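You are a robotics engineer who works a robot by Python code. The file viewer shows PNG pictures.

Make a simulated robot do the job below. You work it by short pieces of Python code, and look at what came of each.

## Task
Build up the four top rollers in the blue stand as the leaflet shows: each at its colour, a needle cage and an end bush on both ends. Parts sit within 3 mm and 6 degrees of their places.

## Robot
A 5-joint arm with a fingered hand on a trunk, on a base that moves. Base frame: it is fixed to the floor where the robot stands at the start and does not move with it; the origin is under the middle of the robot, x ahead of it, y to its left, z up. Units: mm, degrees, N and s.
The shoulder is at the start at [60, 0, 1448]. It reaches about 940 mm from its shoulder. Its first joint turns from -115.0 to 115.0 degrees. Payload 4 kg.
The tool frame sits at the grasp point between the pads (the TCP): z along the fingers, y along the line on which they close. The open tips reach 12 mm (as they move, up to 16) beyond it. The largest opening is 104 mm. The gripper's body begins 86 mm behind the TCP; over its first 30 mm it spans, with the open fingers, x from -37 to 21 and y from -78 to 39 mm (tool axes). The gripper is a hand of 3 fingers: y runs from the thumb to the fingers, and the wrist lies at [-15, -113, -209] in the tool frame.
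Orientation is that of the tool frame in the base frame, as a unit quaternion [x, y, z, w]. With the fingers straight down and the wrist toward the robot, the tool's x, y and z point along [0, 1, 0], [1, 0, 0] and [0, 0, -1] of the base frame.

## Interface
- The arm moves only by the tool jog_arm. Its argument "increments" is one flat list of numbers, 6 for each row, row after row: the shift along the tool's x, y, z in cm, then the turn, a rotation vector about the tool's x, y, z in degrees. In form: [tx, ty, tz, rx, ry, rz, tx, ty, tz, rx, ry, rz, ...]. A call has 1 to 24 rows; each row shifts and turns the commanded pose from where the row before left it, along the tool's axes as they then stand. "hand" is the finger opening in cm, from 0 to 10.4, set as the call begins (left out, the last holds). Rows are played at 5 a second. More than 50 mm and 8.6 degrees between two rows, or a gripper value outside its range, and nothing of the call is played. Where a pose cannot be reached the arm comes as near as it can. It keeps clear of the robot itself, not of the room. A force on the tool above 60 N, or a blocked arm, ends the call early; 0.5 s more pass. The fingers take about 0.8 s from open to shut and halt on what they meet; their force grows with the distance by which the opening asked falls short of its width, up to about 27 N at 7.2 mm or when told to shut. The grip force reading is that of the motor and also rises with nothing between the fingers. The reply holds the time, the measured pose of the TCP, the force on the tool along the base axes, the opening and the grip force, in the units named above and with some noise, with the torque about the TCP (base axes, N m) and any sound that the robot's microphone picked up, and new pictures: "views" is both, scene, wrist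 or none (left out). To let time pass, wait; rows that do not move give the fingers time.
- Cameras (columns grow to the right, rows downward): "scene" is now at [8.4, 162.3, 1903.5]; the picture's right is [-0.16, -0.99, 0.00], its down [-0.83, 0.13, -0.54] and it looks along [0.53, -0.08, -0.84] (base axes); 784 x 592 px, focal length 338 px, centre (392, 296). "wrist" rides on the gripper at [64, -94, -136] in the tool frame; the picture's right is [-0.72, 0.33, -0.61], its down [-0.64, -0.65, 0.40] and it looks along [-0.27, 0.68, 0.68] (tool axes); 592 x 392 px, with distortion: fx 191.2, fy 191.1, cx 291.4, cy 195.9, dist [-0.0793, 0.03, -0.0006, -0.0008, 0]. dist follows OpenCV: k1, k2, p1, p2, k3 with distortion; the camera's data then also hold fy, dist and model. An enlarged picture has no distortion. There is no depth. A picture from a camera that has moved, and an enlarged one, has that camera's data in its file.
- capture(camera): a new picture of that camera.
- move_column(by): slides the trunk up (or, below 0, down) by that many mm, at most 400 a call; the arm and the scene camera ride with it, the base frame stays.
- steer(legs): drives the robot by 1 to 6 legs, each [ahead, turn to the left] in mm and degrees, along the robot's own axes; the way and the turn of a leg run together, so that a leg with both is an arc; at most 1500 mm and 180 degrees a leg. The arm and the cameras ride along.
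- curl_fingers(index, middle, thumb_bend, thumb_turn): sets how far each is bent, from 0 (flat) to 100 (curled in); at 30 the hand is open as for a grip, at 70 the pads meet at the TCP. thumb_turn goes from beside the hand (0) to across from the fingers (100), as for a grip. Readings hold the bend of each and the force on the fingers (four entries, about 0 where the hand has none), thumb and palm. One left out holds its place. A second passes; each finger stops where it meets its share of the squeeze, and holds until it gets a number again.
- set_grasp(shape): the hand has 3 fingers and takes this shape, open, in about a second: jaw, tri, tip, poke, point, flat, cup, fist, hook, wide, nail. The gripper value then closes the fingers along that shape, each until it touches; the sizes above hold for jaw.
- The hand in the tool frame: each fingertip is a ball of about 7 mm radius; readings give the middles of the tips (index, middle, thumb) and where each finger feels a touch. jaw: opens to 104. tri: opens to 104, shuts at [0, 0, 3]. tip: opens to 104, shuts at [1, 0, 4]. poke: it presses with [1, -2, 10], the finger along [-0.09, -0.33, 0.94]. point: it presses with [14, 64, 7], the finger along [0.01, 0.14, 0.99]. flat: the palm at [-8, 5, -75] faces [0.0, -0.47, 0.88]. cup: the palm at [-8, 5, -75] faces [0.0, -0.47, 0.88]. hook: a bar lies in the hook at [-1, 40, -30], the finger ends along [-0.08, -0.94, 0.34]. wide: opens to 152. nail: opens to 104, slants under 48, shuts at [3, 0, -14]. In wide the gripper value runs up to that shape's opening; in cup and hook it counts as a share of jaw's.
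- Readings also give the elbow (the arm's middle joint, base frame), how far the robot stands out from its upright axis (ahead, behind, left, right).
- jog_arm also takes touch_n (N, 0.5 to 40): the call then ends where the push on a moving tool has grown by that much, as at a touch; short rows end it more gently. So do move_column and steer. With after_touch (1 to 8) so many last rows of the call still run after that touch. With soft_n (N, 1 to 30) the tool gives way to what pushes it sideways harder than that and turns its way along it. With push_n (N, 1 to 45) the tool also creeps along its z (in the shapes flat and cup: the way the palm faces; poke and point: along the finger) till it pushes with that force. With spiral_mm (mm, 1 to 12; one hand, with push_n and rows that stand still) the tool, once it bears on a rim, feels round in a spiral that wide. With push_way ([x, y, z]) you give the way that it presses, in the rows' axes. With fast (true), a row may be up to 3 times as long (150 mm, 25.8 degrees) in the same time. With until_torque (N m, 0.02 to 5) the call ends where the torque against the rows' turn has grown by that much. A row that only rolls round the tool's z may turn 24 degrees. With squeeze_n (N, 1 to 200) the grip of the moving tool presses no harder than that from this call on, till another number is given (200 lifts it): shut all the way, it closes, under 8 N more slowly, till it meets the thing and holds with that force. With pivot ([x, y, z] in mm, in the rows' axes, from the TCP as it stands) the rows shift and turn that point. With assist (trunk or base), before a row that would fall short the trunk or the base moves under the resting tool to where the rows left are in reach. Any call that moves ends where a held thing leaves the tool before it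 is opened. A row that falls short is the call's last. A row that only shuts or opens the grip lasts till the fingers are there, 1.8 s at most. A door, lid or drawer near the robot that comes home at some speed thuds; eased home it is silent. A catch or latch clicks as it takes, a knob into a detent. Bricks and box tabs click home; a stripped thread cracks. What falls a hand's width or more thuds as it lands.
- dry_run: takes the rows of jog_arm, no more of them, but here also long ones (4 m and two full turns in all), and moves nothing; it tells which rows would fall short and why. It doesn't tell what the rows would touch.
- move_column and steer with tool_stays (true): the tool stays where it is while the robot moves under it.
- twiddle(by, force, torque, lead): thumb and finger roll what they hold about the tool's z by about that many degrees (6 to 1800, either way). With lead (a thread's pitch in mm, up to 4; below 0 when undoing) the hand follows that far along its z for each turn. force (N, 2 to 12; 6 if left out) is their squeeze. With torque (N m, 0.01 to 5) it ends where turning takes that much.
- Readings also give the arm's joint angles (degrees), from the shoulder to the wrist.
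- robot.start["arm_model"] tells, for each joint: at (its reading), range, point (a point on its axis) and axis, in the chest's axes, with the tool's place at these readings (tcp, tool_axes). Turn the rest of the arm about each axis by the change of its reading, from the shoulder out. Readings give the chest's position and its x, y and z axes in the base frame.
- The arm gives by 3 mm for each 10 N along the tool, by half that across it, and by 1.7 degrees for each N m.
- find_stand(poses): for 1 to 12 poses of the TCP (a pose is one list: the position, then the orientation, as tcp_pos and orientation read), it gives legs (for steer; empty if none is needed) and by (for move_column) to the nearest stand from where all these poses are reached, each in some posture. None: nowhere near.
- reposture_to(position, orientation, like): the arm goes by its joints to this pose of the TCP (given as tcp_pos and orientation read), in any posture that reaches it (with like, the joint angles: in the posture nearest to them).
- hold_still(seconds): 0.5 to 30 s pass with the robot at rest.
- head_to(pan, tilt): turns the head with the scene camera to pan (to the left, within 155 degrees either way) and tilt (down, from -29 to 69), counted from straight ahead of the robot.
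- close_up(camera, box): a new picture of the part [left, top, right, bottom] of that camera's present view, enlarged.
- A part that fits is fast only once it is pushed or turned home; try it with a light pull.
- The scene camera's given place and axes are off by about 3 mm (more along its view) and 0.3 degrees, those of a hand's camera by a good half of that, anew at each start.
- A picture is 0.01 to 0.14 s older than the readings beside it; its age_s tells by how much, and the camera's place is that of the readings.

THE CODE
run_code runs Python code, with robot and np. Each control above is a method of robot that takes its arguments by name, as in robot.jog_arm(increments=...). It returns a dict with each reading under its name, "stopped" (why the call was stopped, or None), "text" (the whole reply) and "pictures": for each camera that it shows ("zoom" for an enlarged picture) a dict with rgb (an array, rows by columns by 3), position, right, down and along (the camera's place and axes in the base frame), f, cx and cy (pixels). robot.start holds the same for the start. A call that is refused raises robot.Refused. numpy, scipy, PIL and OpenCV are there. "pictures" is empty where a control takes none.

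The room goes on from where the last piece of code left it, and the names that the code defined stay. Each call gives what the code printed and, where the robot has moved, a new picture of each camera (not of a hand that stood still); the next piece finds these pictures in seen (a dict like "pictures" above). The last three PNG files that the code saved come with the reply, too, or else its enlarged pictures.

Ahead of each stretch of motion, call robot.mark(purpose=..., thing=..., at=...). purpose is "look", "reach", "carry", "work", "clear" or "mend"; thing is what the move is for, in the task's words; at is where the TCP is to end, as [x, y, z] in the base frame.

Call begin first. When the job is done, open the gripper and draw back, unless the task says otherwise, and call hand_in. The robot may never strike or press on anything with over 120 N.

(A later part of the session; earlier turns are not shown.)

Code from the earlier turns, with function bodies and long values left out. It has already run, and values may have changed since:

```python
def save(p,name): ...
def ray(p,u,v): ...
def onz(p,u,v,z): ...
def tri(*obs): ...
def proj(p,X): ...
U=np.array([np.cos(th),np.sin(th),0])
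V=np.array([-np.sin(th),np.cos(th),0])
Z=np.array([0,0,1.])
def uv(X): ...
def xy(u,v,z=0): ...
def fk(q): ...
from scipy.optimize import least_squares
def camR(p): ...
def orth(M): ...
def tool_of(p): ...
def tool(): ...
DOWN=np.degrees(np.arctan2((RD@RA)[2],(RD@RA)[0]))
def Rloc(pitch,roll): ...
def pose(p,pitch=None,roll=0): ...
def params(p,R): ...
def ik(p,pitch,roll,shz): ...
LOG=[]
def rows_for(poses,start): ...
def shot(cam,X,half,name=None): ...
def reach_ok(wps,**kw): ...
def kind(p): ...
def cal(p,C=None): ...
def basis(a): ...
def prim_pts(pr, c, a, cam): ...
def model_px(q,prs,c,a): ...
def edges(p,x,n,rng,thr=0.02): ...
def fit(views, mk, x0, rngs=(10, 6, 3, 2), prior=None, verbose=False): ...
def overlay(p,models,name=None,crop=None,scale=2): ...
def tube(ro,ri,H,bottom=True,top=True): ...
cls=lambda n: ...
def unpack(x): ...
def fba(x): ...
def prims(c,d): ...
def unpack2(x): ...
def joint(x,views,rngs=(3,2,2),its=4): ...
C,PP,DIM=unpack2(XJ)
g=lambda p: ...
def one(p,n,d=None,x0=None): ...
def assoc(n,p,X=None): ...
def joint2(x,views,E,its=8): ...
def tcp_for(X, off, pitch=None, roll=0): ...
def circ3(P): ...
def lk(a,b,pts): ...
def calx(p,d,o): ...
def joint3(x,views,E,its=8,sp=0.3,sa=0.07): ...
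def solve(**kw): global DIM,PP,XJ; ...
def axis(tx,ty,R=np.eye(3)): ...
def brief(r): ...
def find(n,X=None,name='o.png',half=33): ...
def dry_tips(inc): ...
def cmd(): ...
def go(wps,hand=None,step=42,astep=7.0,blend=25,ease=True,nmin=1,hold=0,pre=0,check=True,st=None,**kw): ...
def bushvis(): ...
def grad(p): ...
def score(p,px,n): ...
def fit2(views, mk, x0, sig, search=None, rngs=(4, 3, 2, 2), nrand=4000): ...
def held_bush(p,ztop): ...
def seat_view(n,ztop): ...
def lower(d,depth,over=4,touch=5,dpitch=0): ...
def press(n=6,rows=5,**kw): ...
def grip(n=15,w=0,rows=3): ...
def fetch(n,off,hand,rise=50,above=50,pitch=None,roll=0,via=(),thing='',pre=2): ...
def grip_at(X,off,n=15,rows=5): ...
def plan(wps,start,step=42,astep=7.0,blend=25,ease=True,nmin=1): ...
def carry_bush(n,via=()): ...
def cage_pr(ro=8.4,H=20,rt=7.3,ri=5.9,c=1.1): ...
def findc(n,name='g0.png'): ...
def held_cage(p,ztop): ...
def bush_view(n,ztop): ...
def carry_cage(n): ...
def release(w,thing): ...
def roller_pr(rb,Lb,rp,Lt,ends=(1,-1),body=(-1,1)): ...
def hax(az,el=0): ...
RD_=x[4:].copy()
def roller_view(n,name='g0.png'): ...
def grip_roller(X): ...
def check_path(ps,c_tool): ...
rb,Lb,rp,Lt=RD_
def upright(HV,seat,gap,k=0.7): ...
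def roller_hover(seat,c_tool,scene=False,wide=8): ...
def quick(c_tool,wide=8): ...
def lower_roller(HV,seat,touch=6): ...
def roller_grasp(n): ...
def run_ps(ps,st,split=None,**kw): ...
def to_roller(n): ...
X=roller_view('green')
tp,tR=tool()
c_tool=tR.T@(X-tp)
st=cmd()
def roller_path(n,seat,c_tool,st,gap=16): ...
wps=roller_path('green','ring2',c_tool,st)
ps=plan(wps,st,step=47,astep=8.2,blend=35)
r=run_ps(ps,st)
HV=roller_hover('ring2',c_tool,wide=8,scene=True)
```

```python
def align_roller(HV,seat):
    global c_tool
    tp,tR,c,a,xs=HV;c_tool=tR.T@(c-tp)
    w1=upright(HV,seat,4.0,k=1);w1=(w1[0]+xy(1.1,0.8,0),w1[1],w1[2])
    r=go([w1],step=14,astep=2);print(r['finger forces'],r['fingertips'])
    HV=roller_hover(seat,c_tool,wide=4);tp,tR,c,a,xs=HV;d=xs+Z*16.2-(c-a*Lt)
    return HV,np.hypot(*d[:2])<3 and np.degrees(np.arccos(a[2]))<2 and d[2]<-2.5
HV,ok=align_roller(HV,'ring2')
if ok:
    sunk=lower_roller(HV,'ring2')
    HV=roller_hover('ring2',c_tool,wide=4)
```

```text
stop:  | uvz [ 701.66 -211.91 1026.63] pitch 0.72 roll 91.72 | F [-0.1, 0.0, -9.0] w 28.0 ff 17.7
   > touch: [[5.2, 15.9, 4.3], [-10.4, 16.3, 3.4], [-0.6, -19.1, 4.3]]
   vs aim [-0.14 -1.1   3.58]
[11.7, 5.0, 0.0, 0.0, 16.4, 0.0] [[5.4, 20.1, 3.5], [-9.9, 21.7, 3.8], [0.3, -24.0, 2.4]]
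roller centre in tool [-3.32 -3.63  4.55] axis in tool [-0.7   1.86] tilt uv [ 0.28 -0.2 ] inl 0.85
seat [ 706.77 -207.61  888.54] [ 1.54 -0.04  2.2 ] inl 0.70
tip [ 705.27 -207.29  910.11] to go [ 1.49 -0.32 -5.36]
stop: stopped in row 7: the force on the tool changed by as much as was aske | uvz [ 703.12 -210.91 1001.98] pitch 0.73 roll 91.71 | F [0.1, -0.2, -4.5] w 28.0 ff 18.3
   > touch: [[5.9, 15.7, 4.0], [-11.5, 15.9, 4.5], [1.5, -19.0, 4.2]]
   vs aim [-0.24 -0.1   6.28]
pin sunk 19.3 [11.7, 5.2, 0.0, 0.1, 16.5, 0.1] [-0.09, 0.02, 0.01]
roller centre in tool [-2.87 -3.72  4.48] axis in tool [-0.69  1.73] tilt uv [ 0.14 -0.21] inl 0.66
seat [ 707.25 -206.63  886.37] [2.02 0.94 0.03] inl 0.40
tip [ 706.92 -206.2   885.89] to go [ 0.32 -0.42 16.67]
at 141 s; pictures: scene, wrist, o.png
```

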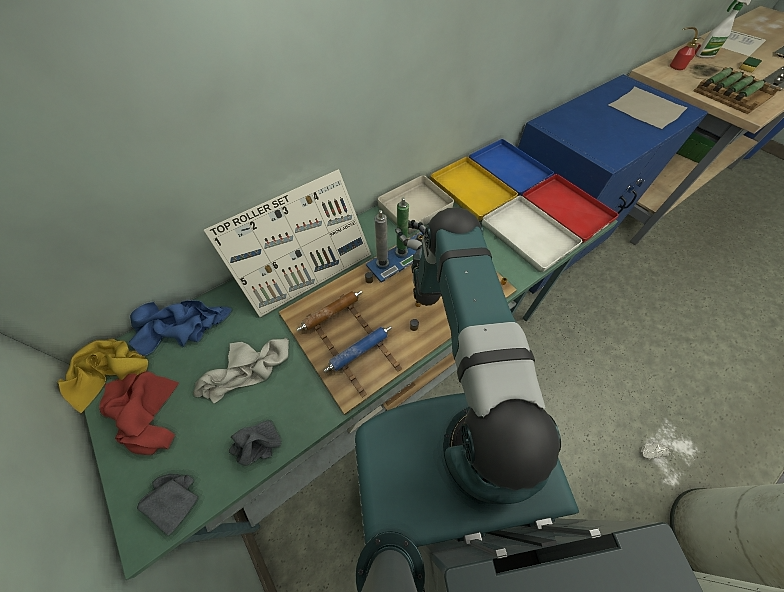

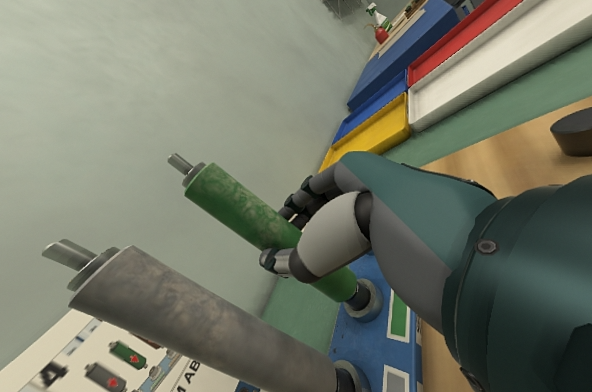

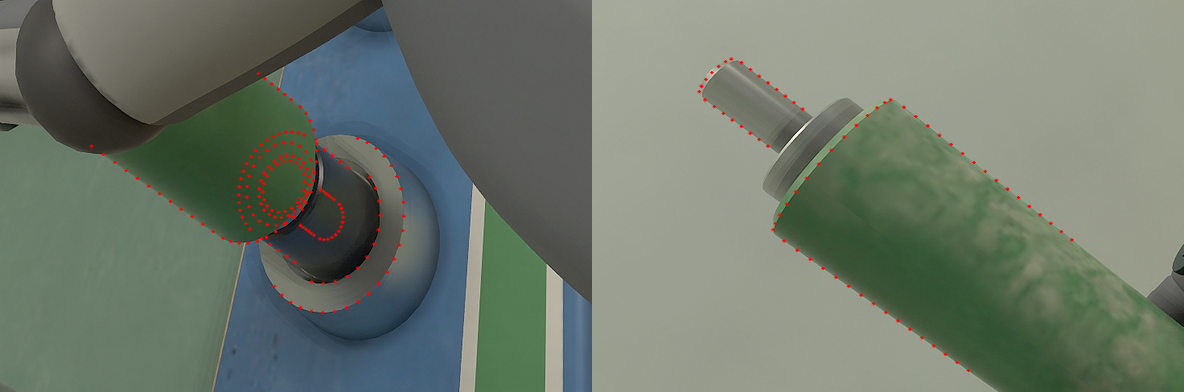

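```python
def next_roller(seat,cur,n):
    r=release(56,cur+' top roller')
    HV=roller_hover(seat,c_tool,wide=4);tp,tR,c,a,xs=HV
    if np.degrees(np.arccos(a[2]))<2.5 and abs((c-a*Lt)[2]-885.5)<2.5:
        wps,ps,st=to_roller(n)
        robot.mark(purpose='reach',thing=n+' top roller',at=list(ps[-1][0]))
        r=run_ps(ps,st,split=12)
        return roller_view(n)
X=next_roller('ring2','green','brown')
```

```text
stop:  | uvz [ 704.76 -211.95 1000.61] pitch 0.78 roll 91.72 | F [1.2, 0.5, 0.2] w 57.2 ff 0.0
   > mean force: [-0.25, 0.03, -0.78]
roller centre in tool [-1.57 -4.77  2.79] axis in tool [-1.27  1.21] tilt uv [-0.5   0.31] inl 0.65
seat [ 708.23 -207.73  887.  ] [ 3.01 -0.17  0.66] inl 0.36
tip [ 707.97 -207.47  885.81] to go [ 0.27 -0.26 17.39]
22
stop:  | uvz [648.2  109.99 890.84] pitch -53.04 roll 0.02 | F [-0.3, 0.8, 1.1] w 57.1 ff 0.1
   vs aim [-0.57  1.19  2.86]
brown [649.   108.19 887.18] [0.73 0.83 0.8 ] in tool [-1.79  0.81  3.66] inl 0.88 [0.27 0.24 0.42]
at 148 s; pictures: scene, wrist, o.png, g0.png
```

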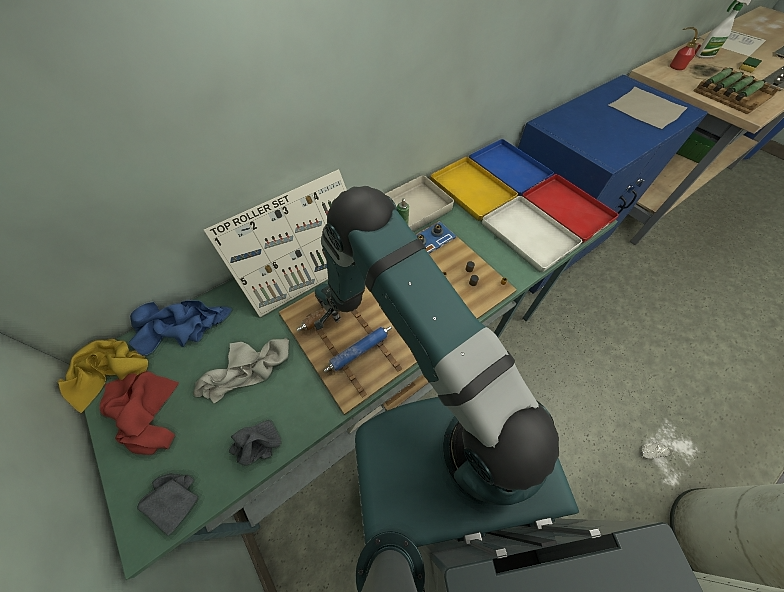

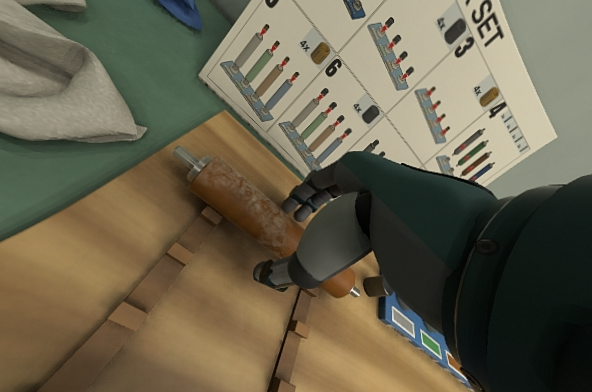

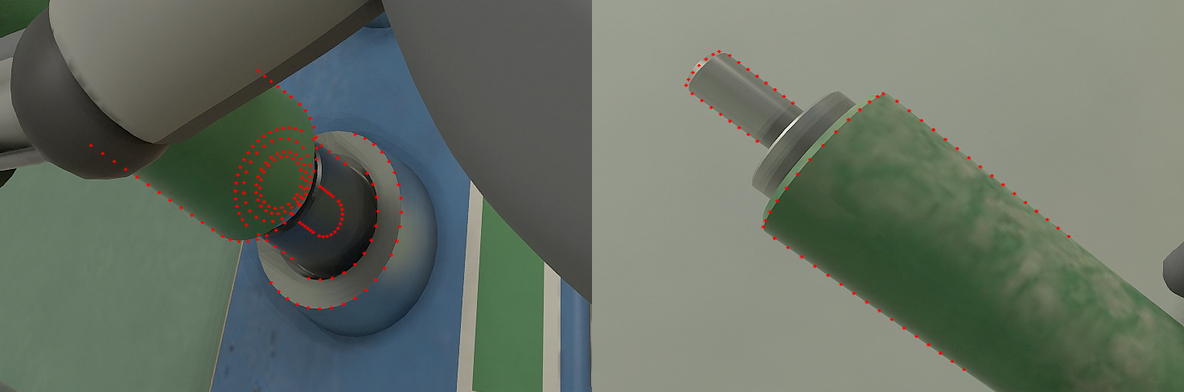

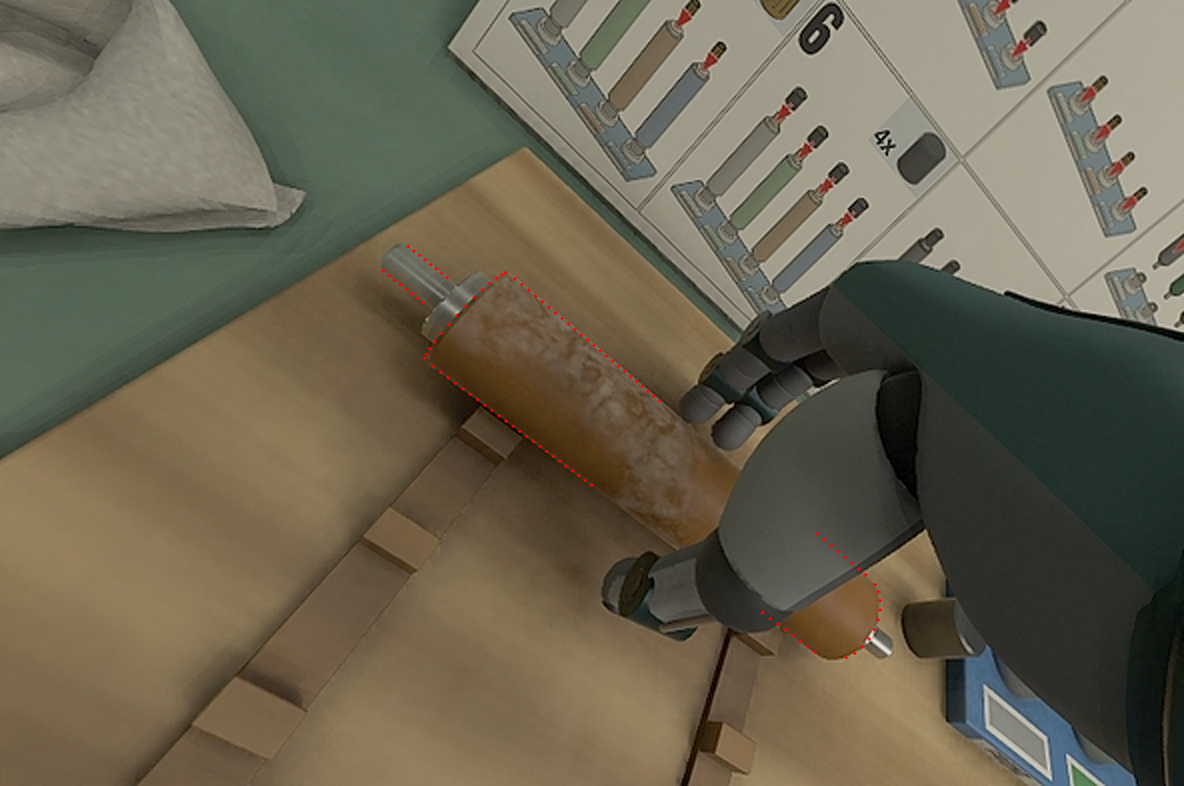

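```python
def clearance(ps,c_tool,seats):
    m=1e9
    for p,R in ps:
        pts=[(p+R@(np.asarray(c_tool)+[t,0,0]),17.6) for t in np.linspace(-113,113,12)]+[(p+R@np.array([0,45,-20.]),18),(p+R@np.array([0,-35,-10.]),15),(p+R@np.array([0,-45,-60.]),25),(p+R@np.array([64,-94,-136.]),25)]
        for s in seats:
            for X,r_ in pts:
                if X[2]-r_<1115: m=min(m,np.linalg.norm((X-PP[s])[:2])-r_-17.6)
    return m
r=grip(18,rows=3);X=roller_view('brown')
tp,tR=tool();c_tool=tR.T@(X-tp);st=cmd()
wps=roller_path('brown','ring3',c_tool,st);ps=plan(wps,st,step=47,astep=8.2,blend=35);print(len(ps))
print(check_path(ps,c_tool));print('clearance',clearance(ps[:-4],c_tool,['ring1','ring2']),clearance(ps,c_tool,['ring1','ring2']))
```

```text
stop:  | uvz [648.92 108.96 888.81] pitch -53.07 roll -0.02 | F [1.0, 1.1, 0.1] w 33.9 ff 18.0
   > mean force: [0.71, 0.58, 0.26]
   > touch: [[5.8, 20.1, 3.6], [-11.1, 19.8, 4.1], [1.1, -16.0, 2.2]]
   tips [[5.5, 23.4, 4.0], [-10.0, 25.1, 4.0], [0.4, -21.0, 2.1]] [10.1, 5.4, 0.0, 0.0, 14.0, 0.1]
brown [649.26 107.41 885.85] [ 0.99  0.04 -0.53] in tool [-1.55  0.36  2.97] inl 0.79 [0.28 0.24 0.42]
22
[[ 645   -7  900  647  220  900  532   94 1112]
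 [ 637   -8  929  641  219  930  524   93 1141]
 [ 613  -27  944  642  198  958  501   75 1156]
 [ 592  -45  947  646  174  976  479   58 1158]
 [ 572  -61  949  648  148  995  457   43 1158]
 [ 553  -76  950  648  120 1014  436   29 1158]
 [ 536  -89  951  647   91 1033  416   16 1157]
 [ 521 -102  952  643   61 1053  397    5 1155]
 [ 509 -114  953  637   29 1073  380   -6 1153]
 [ 499 -126  954  630   -3 1093  364  -16 1148]
 [ 501 -141  950  629  -38 1107  358  -29 1138]
 [ 510 -158  944  629  -75 1119  359  -44 1124]
 [ 522 -176  939  627 -113 1130  361  -61 1109]
 [ 537 -196  935  623 -150 1140  365  -78 1092]
 [ 553 -217  933  617 -188 1148  371  -97 1075]
 [ 572 -240  932  610 -224 1155  379 -118 1058]
 [ 595 -265  933  605 -262 1160  392 -142 1040]
 [ 643 -281  930  643 -281 1157  432 -163 1030]
 [ 675 -286  926  675 -286 1153  462 -173 1026]
 [ 693 -288  922  693 -288 1149  479 -178 1022]
 [ 702 -288  920  702 -288 1146  487 -179 1019]
 [ 705 -288  919  705 -288 1145  490 -180 1018]]
clearance 44.273840060774816 14.5066658555657
at 150 s; pictures: scene, wrist, g0.png
```

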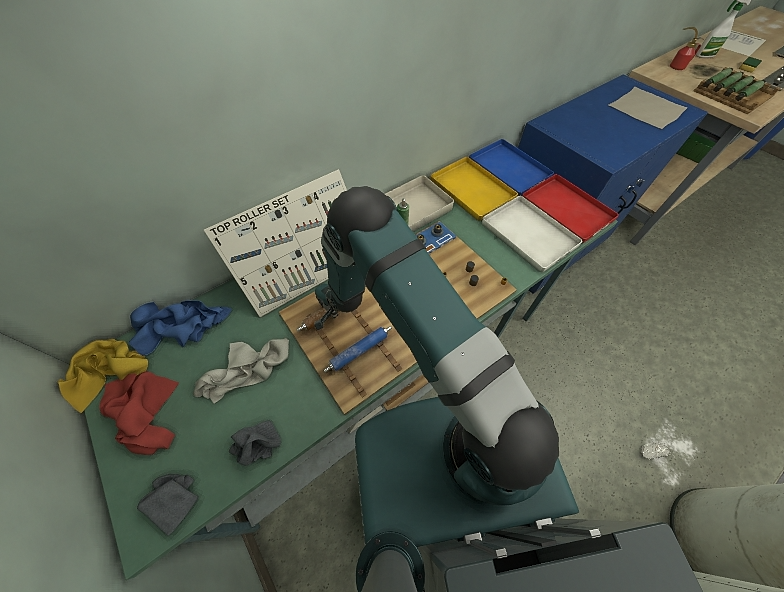

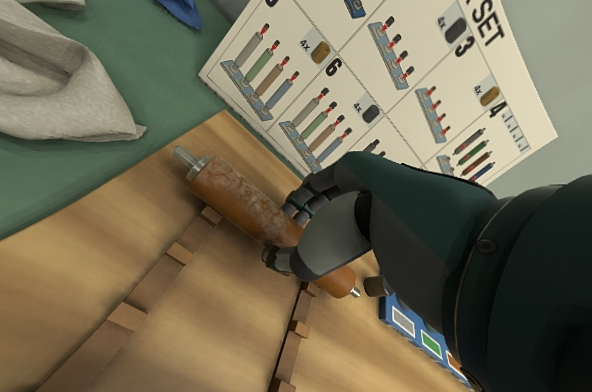

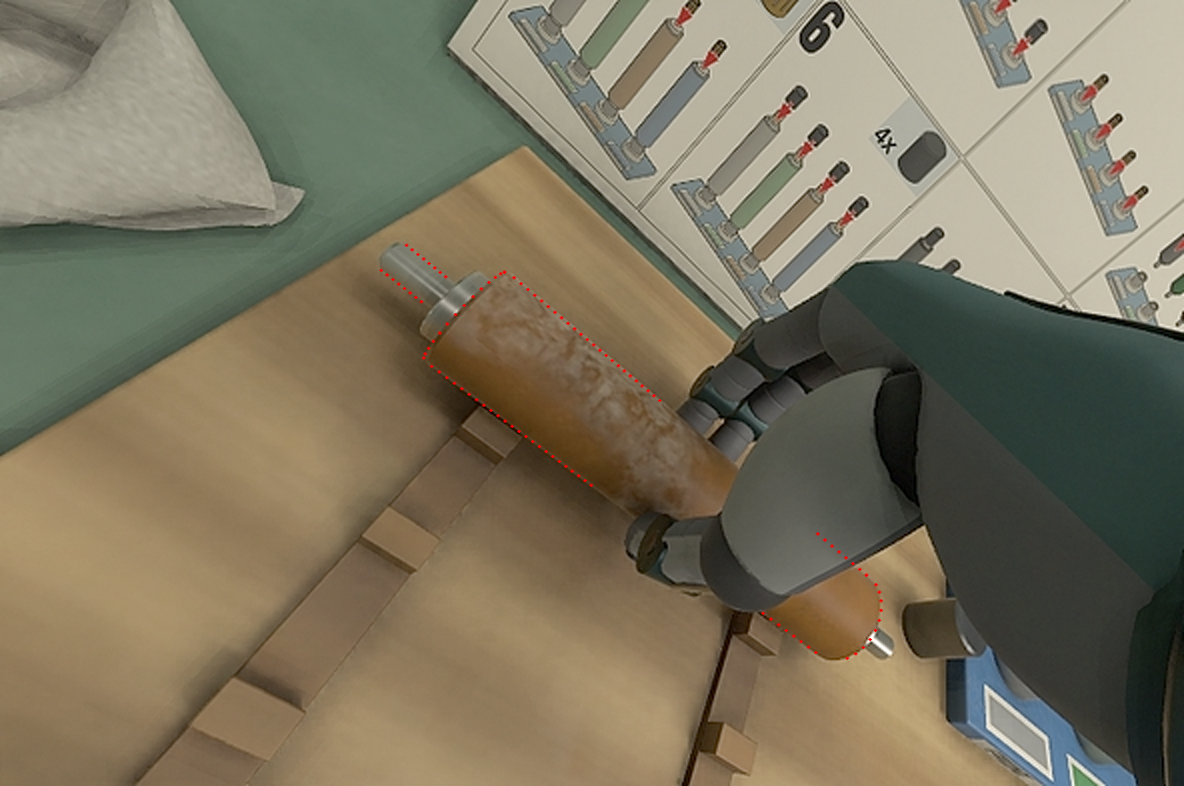

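```python
robot.mark(purpose='carry',thing='brown top roller into the brown seat',at=list(ps[-1][0]-Z*34))
r=run_ps(ps,st);print(r['finger forces'],r['fingertips'])
HV=roller_hover('ring3',c_tool,wide=8,scene=True)
```

```text
stop:  | uvz [ 703.7  -288.31 1036.36] pitch -0.05 roll 89.86 | F [-0.2, -0.5, -8.2] w 31.2 ff 18.0
   > touch: [[4.1, 19.4, 4.0], [-11.1, 19.7, 4.6], [0.1, -16.4, 3.8]]
   vs aim [ 1.52 -1.08  2.88]
[9.5, 4.9, 0.1, 0.1, 14.4, 0.1] [[5.0, 24.6, 4.5], [-11.1, 23.9, 3.2], [0.4, -21.0, 2.1]]
roller centre in tool [-4.97  0.02  5.42] axis in tool [-0.84  4.42] tilt uv [4.51 1.06] inl 0.85
seat [ 707.12 -288.19  887.77] [ 1.96 -0.67  1.43] inl 0.59
tip [ 700.18 -290.28  918.35] to go [  6.94   2.1  -14.39]
scene: centre diff [-0.81  0.23 -0.01] tilt [ 5.9  -0.08] tip [ 696.62 -287.8   918.58] 0.75
scene seat [ 704.99 -287.59  886.34] 0.6343283582089553
at 155 s; pictures: scene, wrist, o.png, o2.png
```

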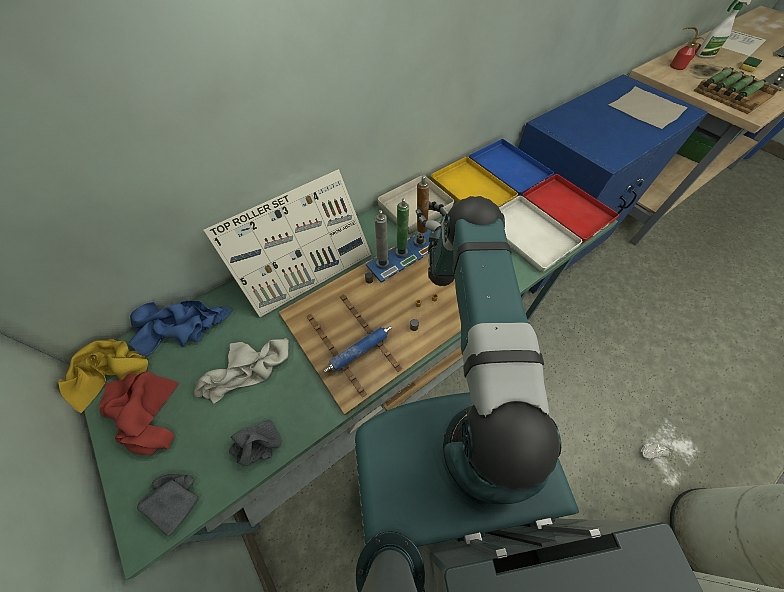

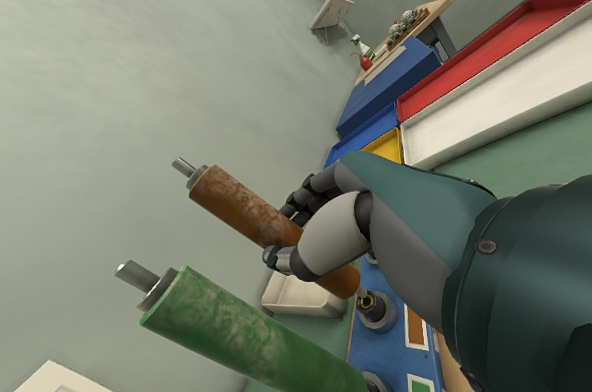

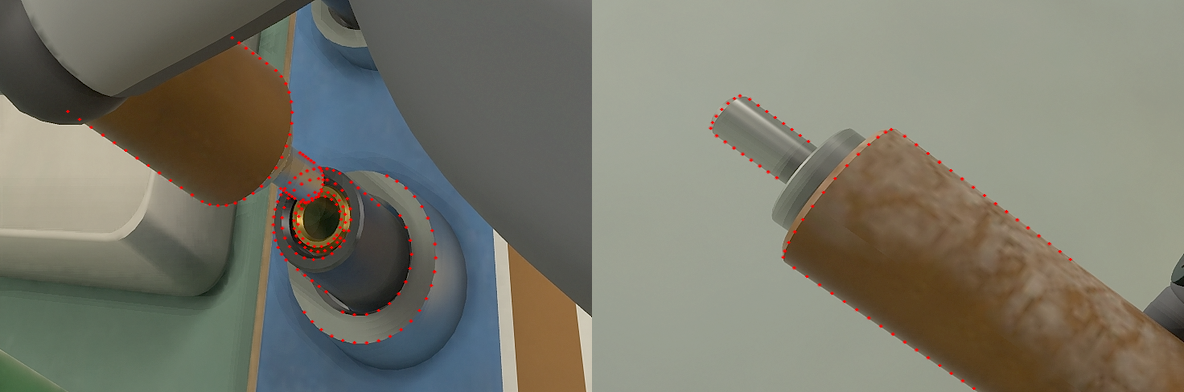

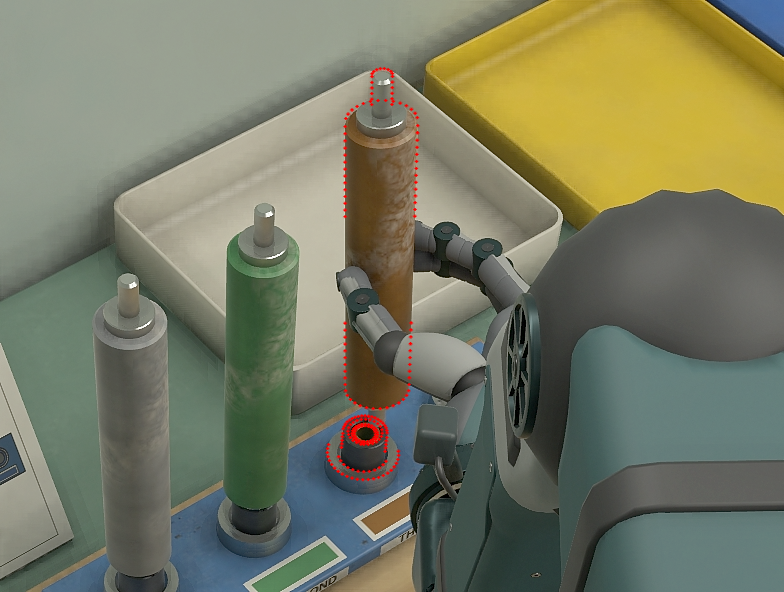

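```python
HV,ok=align_roller(HV,'ring3')
if ok:
    sunk=lower_roller(HV,'ring3')
    HV=roller_hover('ring3',c_tool,wide=4)
```

```text
stop:  | uvz [ 701.24 -288.13 1025.37] pitch 2.81 roll 93.18 | F [0.6, 0.4, -9.1] w 31.2 ff 18.1
   > touch: [[4.5, 19.1, 5.3], [-11.4, 20.3, 3.9], [-0.2, -16.2, 4.0]]
   vs aim [ 0.76 -1.2   0.9 ]
[9.3, 5.1, 0.0, 0.0, 14.4, 0.0] [[5.0, 24.6, 4.5], [-11.1, 23.9, 3.2], [0.4, -21.0, 2.1]]
roller centre in tool [-5.01 -0.11  5.12] axis in tool [-0.8   4.59] tilt uv [ 0.44 -0.03] inl 0.79
seat [ 706.18 -287.46  886.58] [1.03 0.06 0.24] inl 0.60
tip [ 705.84 -287.73  907.36] to go [ 0.35  0.27 -4.57]
stop: stopped in row 4: the force on the tool changed by as much as was aske | uvz [ 700.5  -287.31 1022.23] pitch 2.96 roll 93.27 | F [-0.1, -0.1, -3.7] w 31.1 ff 18.9
   > touch: [[6.2, 19.2, 5.5], [-10.9, 18.4, 3.6], [2.3, -15.4, 3.8]]
   vs aim [-0.45 -0.68 24.36]
pin sunk -1.4 [10.0, 5.3, 0.0, 0.0, 15.0, 0.1] [-0.07, 0.05, 0.03]
roller centre in tool [-3.6  -0.14  5.45] axis in tool [2.13 3.16] tilt uv [-1.08 -2.99] inl 0.85
seat [ 706.3  -286.77  887.66] [1.14 0.74 1.32] inl 0.66
tip [ 708.34 -281.04  905.83] to go [-2.04 -5.74 -1.97]
at 158 s; pictures: scene, wrist, o.png
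```

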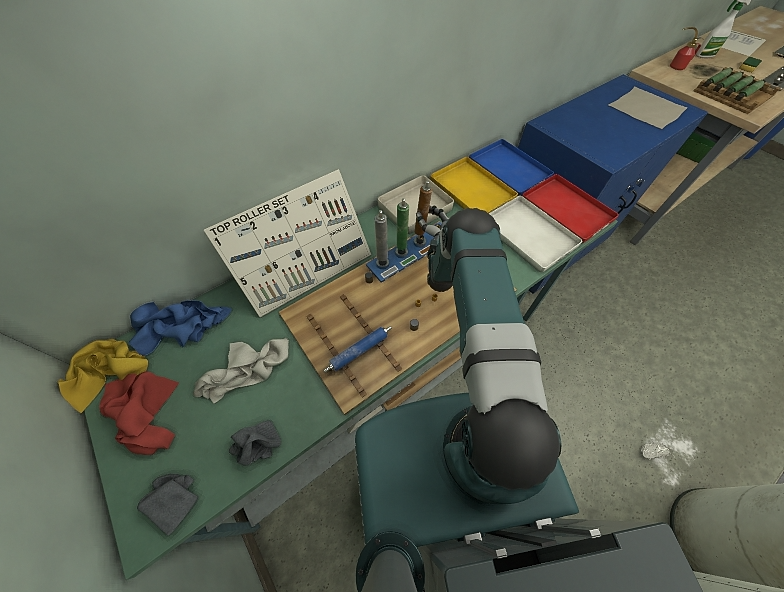

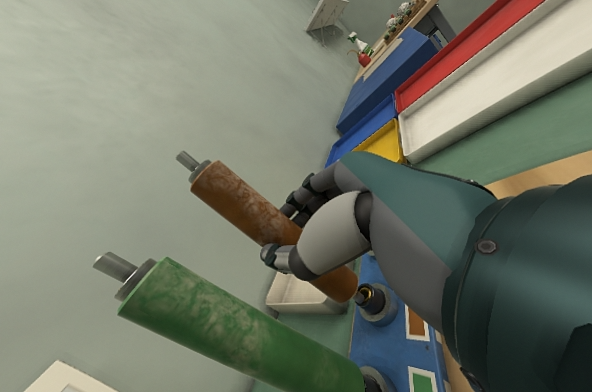

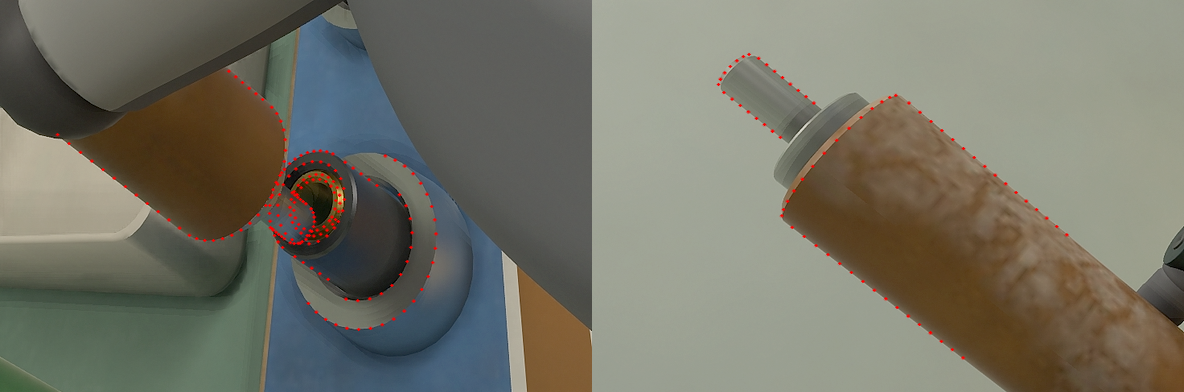

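```python
robot.mark(purpose='mend',thing='brown top roller into the brown seat',at=list(tool()[0]-Z*20))
st=cmd();pi0,ro0,_=params(*st)
r=go([(st[0]+Z*4.0,pi0,ro0)],step=5,ease=False,hold=1,st=st);print(r['finger forces'],r['fingertips'])
HV=roller_hover('ring3',c_tool,wide=6)
```

```text
stop:  | uvz [ 703.27 -287.61 1024.1 ] pitch 2.78 roll 93.14 | F [0.4, 0.2, -7.9] w 31.1 ff 17.6
   > touch: [[4.7, 20.4, 4.5], [-10.9, 18.6, 3.5], [0.4, -14.8, 4.2]]
   vs aim [ 2.26 -0.43  1.86]
[9.5, 5.8, 0.0, 0.0, 15.3, 0.0] [[5.5, 24.0, 4.2], [-12.6, 24.5, 4.0], [1.0, -19.3, 2.3]]
roller centre in tool [-4.45 -0.05  5.51] axis in tool [1.34 3.21] tilt uv [-0.84 -2.2 ] inl 0.85
seat [ 708.37 -287.37  887.25] [3.22 0.15 0.91] inl 0.69
tip [ 710.75 -282.98  906.76] to go [-2.38 -4.39 -3.3 ]
at 159 s; pictures: scene, wrist, o.png
```

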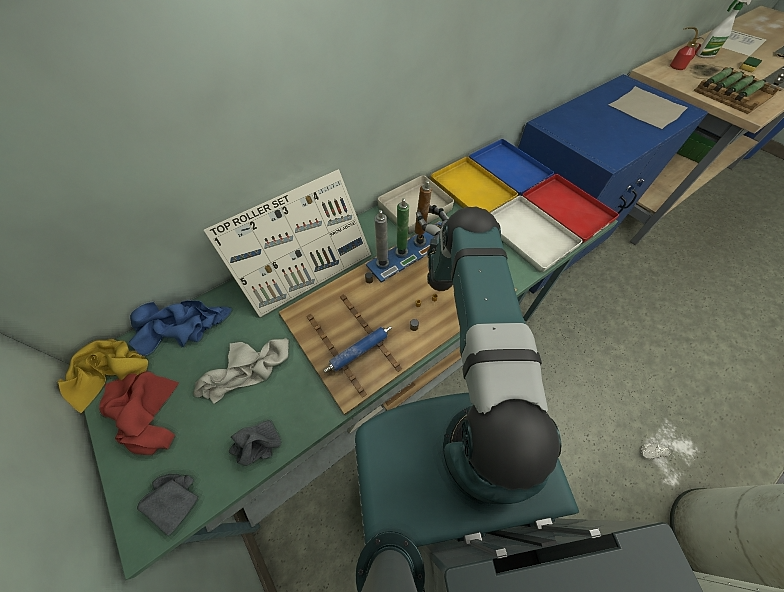

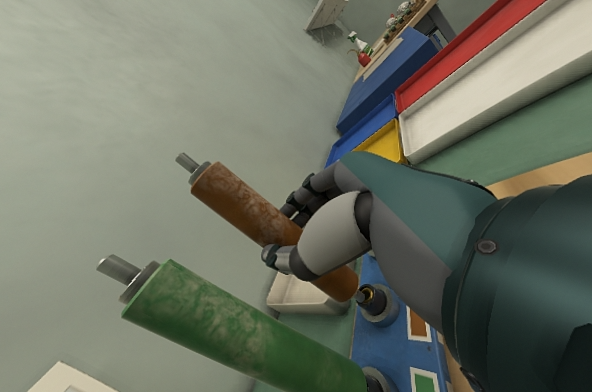

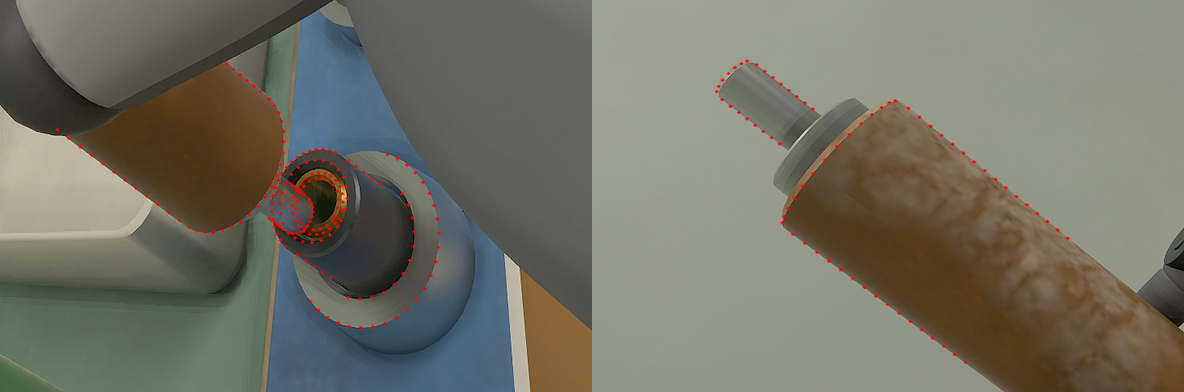

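```python
def align_roller(HV,seat,gap=2.5):
    global c_tool
    tp,tR,c,a,xs=HV;c_tool=tR.T@(c-tp)
    w1=upright(HV,seat,gap,k=1);w1=(w1[0]+xy(1.1,0.8,0),w1[1],w1[2])
    r=go([w1],step=14,astep=2.5);print(r['finger forces'],r['fingertips'])
    HV=roller_hover(seat,c_tool,wide=4);tp,tR,c,a,xs=HV;d=xs+Z*16.2-(c-a*Lt)
    return HV,np.hypot(*d[:2])<2.5 and np.degrees(np.arccos(a[2]))<2 and d[2]<-1.5
HV,ok=align_roller(HV,'ring3')
if ok:
    sunk=lower_roller(HV,'ring3')
    HV=roller_hover('ring3',c_tool,wide=4)
```

```text
stop:  | uvz [ 701.1  -286.59 1024.26] pitch 3.23 roll 90.95 | F [-0.1, -0.1, -7.5] w 30.2 ff 17.9
   > touch: [[4.7, 18.7, 5.4], [-12.2, 18.8, 4.1], [-1.2, -15.7, 4.2]]
   vs aim [0.59 0.22 1.7 ]
[7.9, 5.8, 0.1, 0.0, 14.7, 0.1] [[4.6, 23.3, 2.9], [-12.6, 24.5, 4.0], [-1.3, -20.7, 3.1]]
roller centre in tool [-5.47 -0.23  5.7 ] axis in tool [-0.64  3.62] tilt uv [0.41 1.84] inl 0.83
seat [ 707.3  -286.35  887.77] [2.14 1.16 1.43] inl 0.66
tip [ 706.27 -289.94  905.77] to go [ 1.04  3.58 -1.8 ]
at 160 s; pictures: scene, wrist, o.png
```

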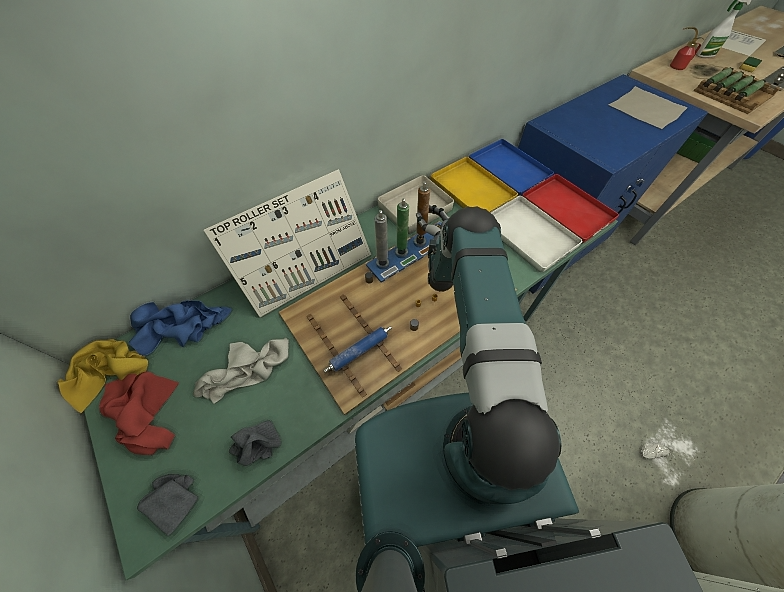

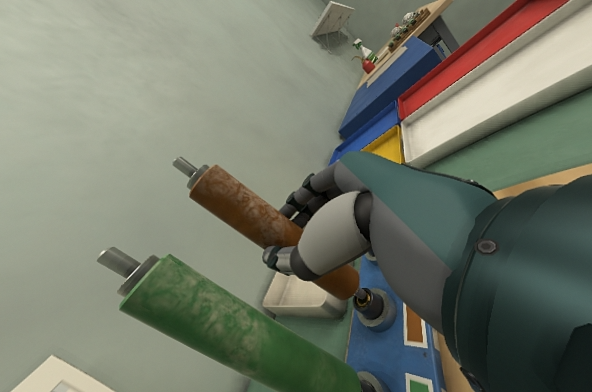

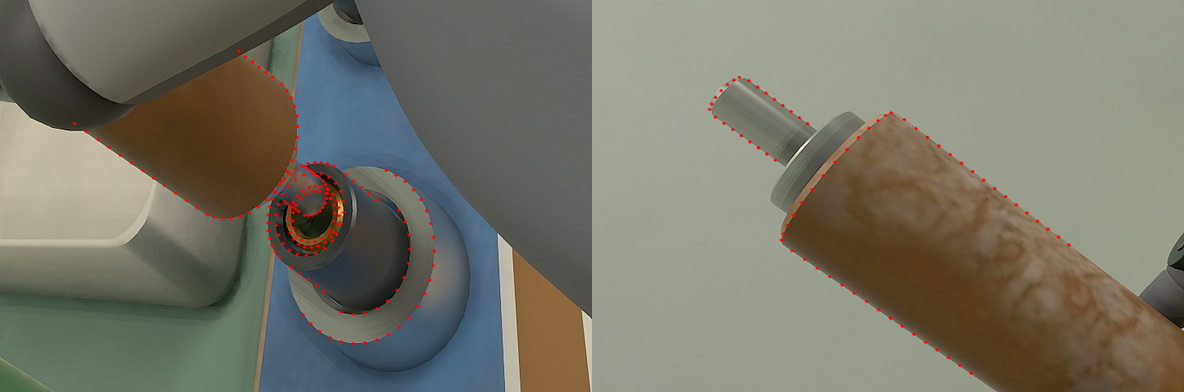

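```python
def turn_and_lower(HV,touch=6):
    tp,tR,c,a,xs=HV;st=cmd();tipt=tR.T@(c-a*Lt-tp);d=xs+Z*16.2-(c-a*Lt)
    at=st[1].T@a;tgt=st[0]+st[1]@tipt+d+U*0.2
    def f(x):
        p=tcp_for(tgt,tipt,x[0],x[1]);return (pose(p,x[0],x[1])@at)[:2]
    s=least_squares(f,[0,90]).x;T=tcp_for(tgt,tipt,*s);g=min(2.0,-d[2])
    ps=plan([(T+Z*g,*s)],st,step=6,astep=1.0,ease=False);ps+=[ps[-1]]
    ps+=[(T-Z*z,pose(T,*s)) for z in (1.5,5,10,14,18,22)]
    r=robot.jog_arm(increments=rows_for(ps,st),touch_n=touch);LOG.append(r);brief(r)
    sunk=(tp[2]+d[2])-tool()[0][2];print('pin sunk %.1f'%sunk,r['finger forces'],r['moment']);return sunk
sunk=turn_and_lower(HV)
HV=roller_hover('ring3',c_tool,wide=4)
```

```text
stop: stopped in row 9: the force on the tool changed by as much as was aske | uvz [ 701.14 -286.07 1003.87] pitch 2.88 roll 92.51 | F [-0.5, -0.3, -4.5] w 30.0 ff 17.5
   > touch: [[6.7, 18.4, 4.7], [-12.3, 19.3, 3.3], [0.2, -16.1, 3.8]]
pin sunk 18.6 [9.4, 5.5, 0.0, 0.0, 14.7, 0.1] [-0.08, -0.01, -0.01]
roller centre in tool [-4.61 -0.32  5.71] axis in tool [-0.11  3.94] tilt uv [ 0.14 -0.15] inl 0.69
seat [ 707.23 -286.84  887.19] [2.08 0.68 0.85] inl 0.32
tip [ 706.87 -285.24  886.25] to go [ 0.37 -1.6  17.14]
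at 163 s; pictures: scene, wrist, o.png
```

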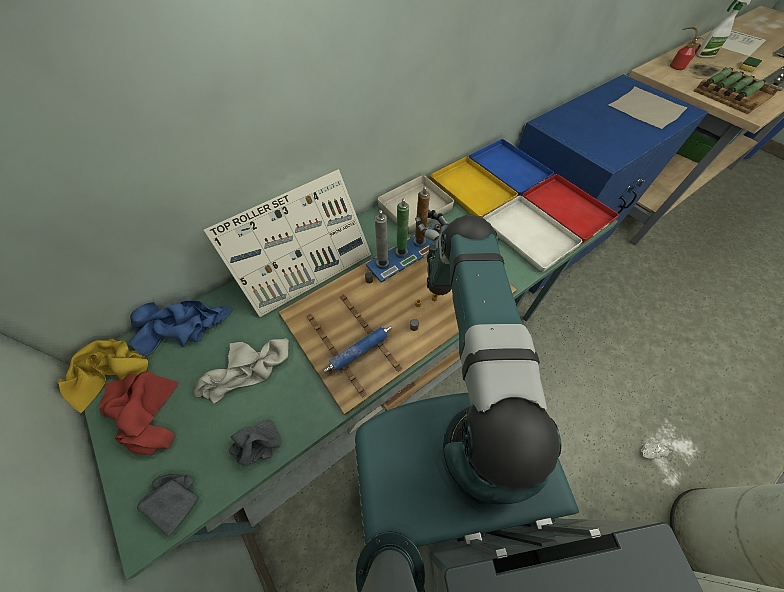

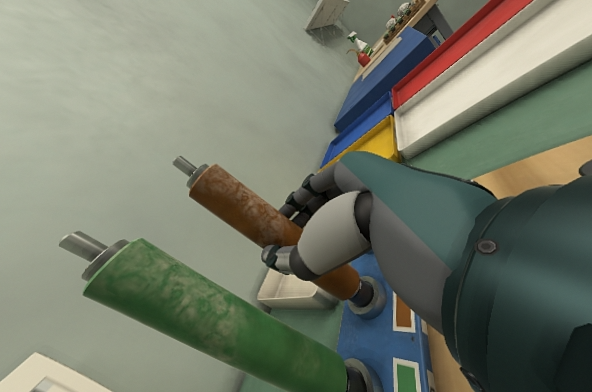

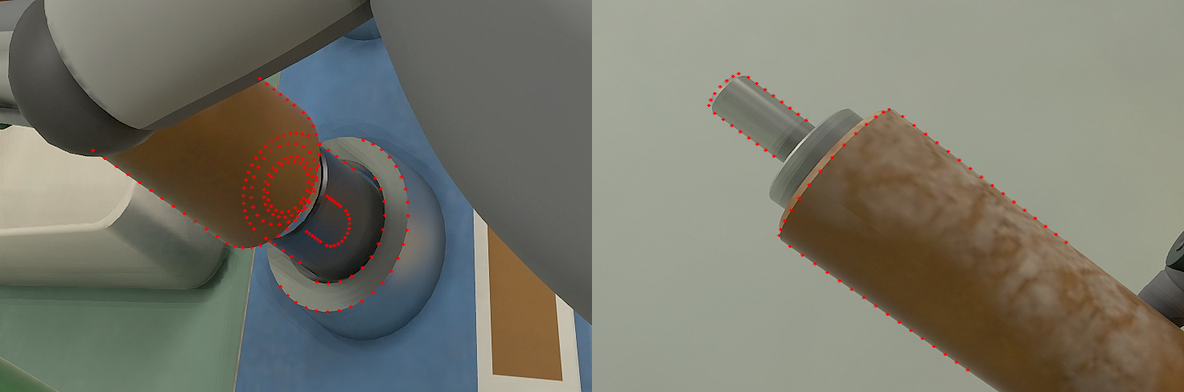

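```python
def to_roller(n):
    st=cmd();p,R=st;pi0,ro0,_=params(p,R);G=roller_grasp(n);g=uv(G);b=p-R[:,2]*95+Z*10;h=uv(b)
    wps=[(b,pi0,ro0),(xy(545,0.45*h[1]+0.55*g[1],995),DOWN*0.55,40),(G+Z*58,DOWN,0),(G,DOWN,0)]
    ps=plan(wps,st,step=47,astep=8.2,blend=25);print(len(ps),'clear',clearance(ps[3:],[0,0,0],['ring1','ring2','ring3']));return wps,ps,st
X=next_roller('ring3','brown','blue')
```

```text
stop:  | uvz [ 701.5  -285.13 1002.32] pitch 2.93 roll 92.57 | F [0.3, 0.1, 0.1] w 55.3 ff 0.1
   > mean force: [0.13, 0.01, -0.62]
roller centre in tool [-3.18 -0.98  4.61] axis in tool [-0.93  3.03] tilt uv [-0.87  0.61] inl 0.67
seat [ 708.   -286.55  887.48] [2.84 0.97 1.14] inl 0.34
tip [ 708.   -285.2   886.09] to go [-0.   -1.35 17.59]
23 clear 47.60942217003042
stop:  | uvz [493.13 108.34 887.09] pitch -52.88 roll 0.03 | F [-0.4, -0.1, -0.8] w 55.3 ff 0.1
   vs aim [-0.36 -0.46 -0.88]
blue [491.79 107.91 885.61] [-1.2   0.41 -0.76] in tool [-0.44 -1.34  1.48] inl 0.84 [0.28 0.27 0.45]
at 169 s; pictures: scene, wrist, o.png, g0.png
```

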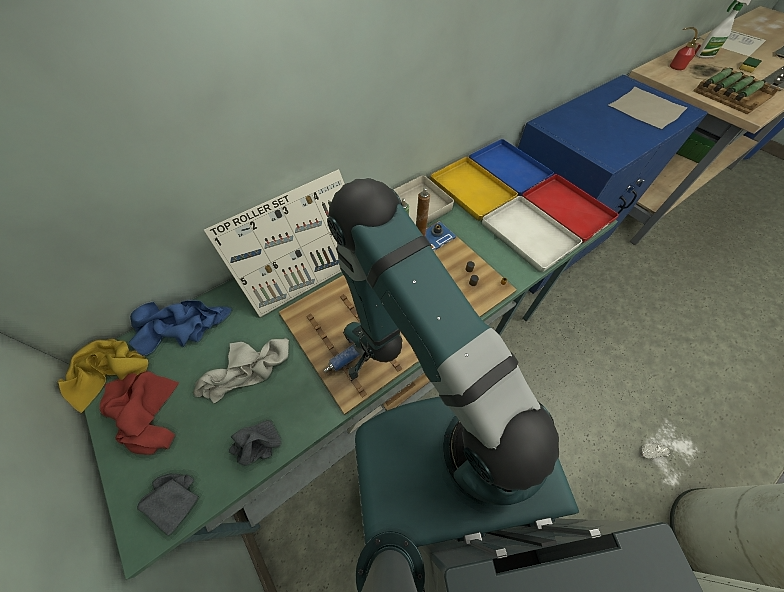

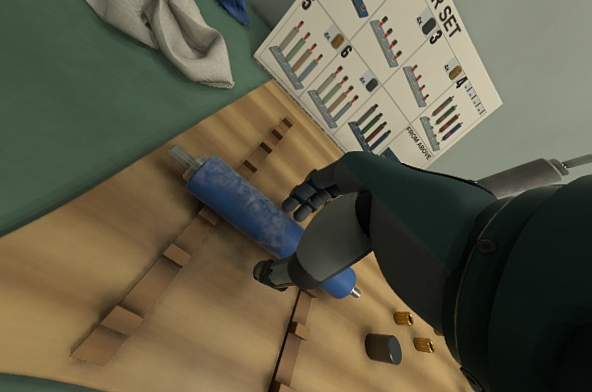

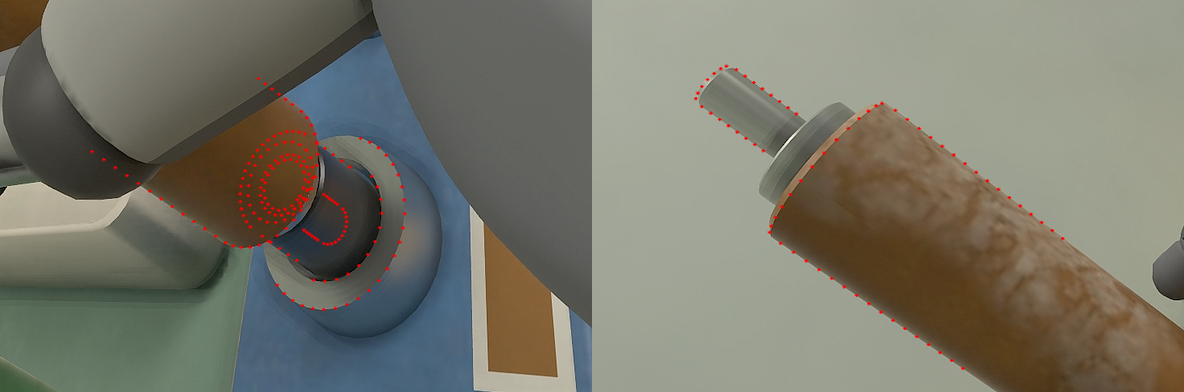

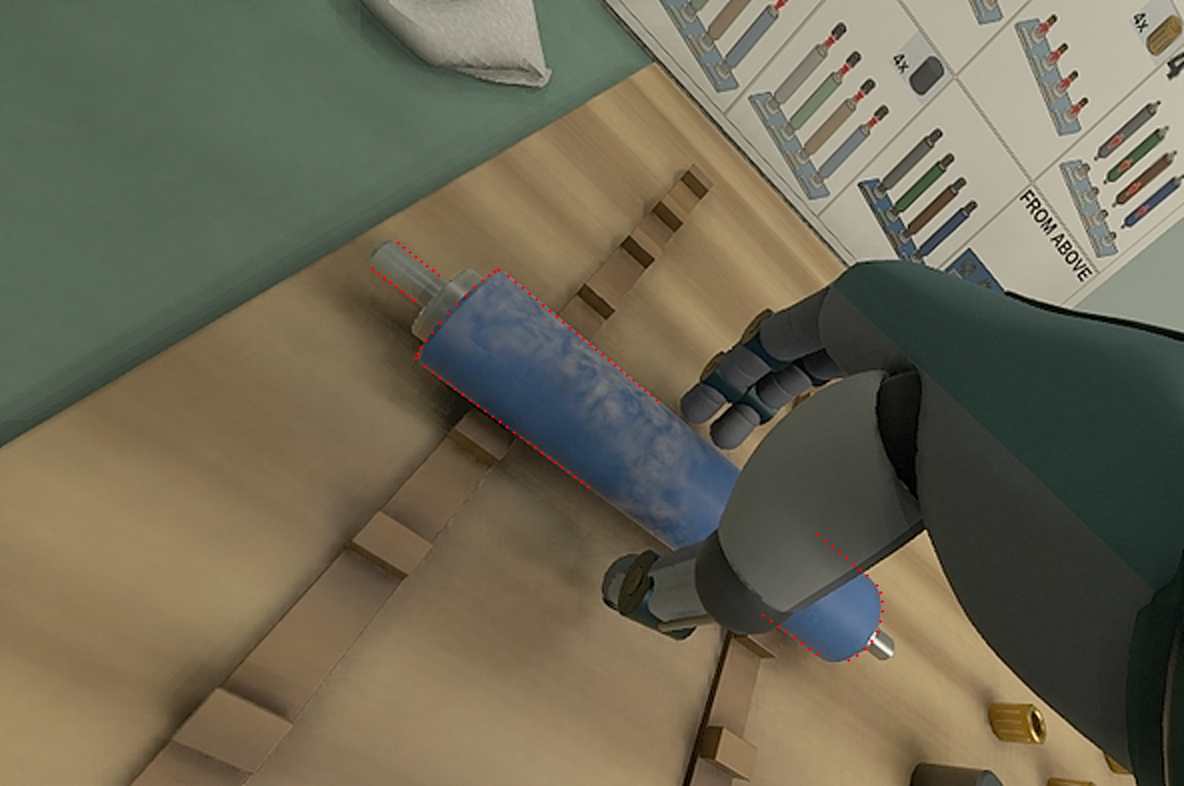

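```python
r=grip(18,rows=3);X=roller_view('blue')
tp,tR=tool();c_tool=tR.T@(X-tp);st=cmd()
wps=roller_path('blue','ring4',c_tool,st);wps[1]=(wps[1][0]-U*15,wps[1][1],wps[1][2])
ps=plan(wps,st,step=47,astep=8.2,blend=35);print(len(ps))
cp=check_path(ps,c_tool);cl=clearance(ps[:-4],c_tool,['ring1','ring2','ring3']);print('clearance',cl,cp[3:-4,2].min())
if cl>30 and cp[3:-4,2].min()>925 and r['finger forces'][4]>10 and len(ps)<=24:
    robot.mark(purpose='carry',thing='blue top roller into the blue seat',at=list(ps[-1][0]-Z*34))
    r=run_ps(ps,st);print(r['finger forces'],r['fingertips'])
    HV=roller_hover('ring4',c_tool,wide=8,scene=True)
```

```text
stop:  | uvz [493.92 108.36 886.91] pitch -52.82 roll 0.03 | F [2.6, 1.5, 0.2] w 29.9 ff 17.8
   > mean force: [0.84, 0.34, 0.06]
   > touch: [[5.4, 17.2, 4.4], [-10.8, 16.8, 4.4], [-0.6, -18.4, 3.5]]
   tips [[5.8, 20.5, 3.4], [-10.8, 21.7, 3.2], [0.4, -23.1, 3.2]] [11.8, 7.3, 0.0, 0.0, 16.9, 0.0]
blue [491.51 108.05 885.47] [-1.48  0.55 -0.9 ] in tool [-0.34 -2.41  1.43] inl 0.90 [0.28 0.26 0.43]
23
clearance 47.294667393410215 930
stop:  | uvz [ 705.35 -369.28 1035.93] pitch -0.07 roll 90.12 | F [0.1, -0.2, -7.7] w 28.8 ff 18.8
   > touch: [[5.0, 15.6, 3.7], [-10.9, 16.1, 3.8], [-0.3, -20.0, 2.6]]
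   vs aim [1.81 0.52 3.66]
[11.1, 6.1, 0.1, 0.0, 16.9, 0.0] [[6.1, 19.8, 3.8], [-11.2, 20.8, 3.9], [-0.3, -24.8, 3.0]]
roller centre in tool [-2.9  -3.73  2.61] axis in tool [-0.65 -0.26] tilt uv [-0.25  0.53] inl 0.88
seat [ 706.75 -367.08  889.13] [1.63 0.4  2.79] inl 0.84
tip [ 708.66 -366.73  919.65] to go [ -1.91  -0.35 -14.32]
scene: centre diff [-1.36  0.23 -0.05] tilt [ 0.66 -0.04] tip [ 705.49 -365.38  919.59] 0.8333333333333334
scene seat [ 705.33 -367.39  886.34] 0.7313432835820896
at 177 s; pictures: scene, wrist, g0.png, o.png, o2.png
```

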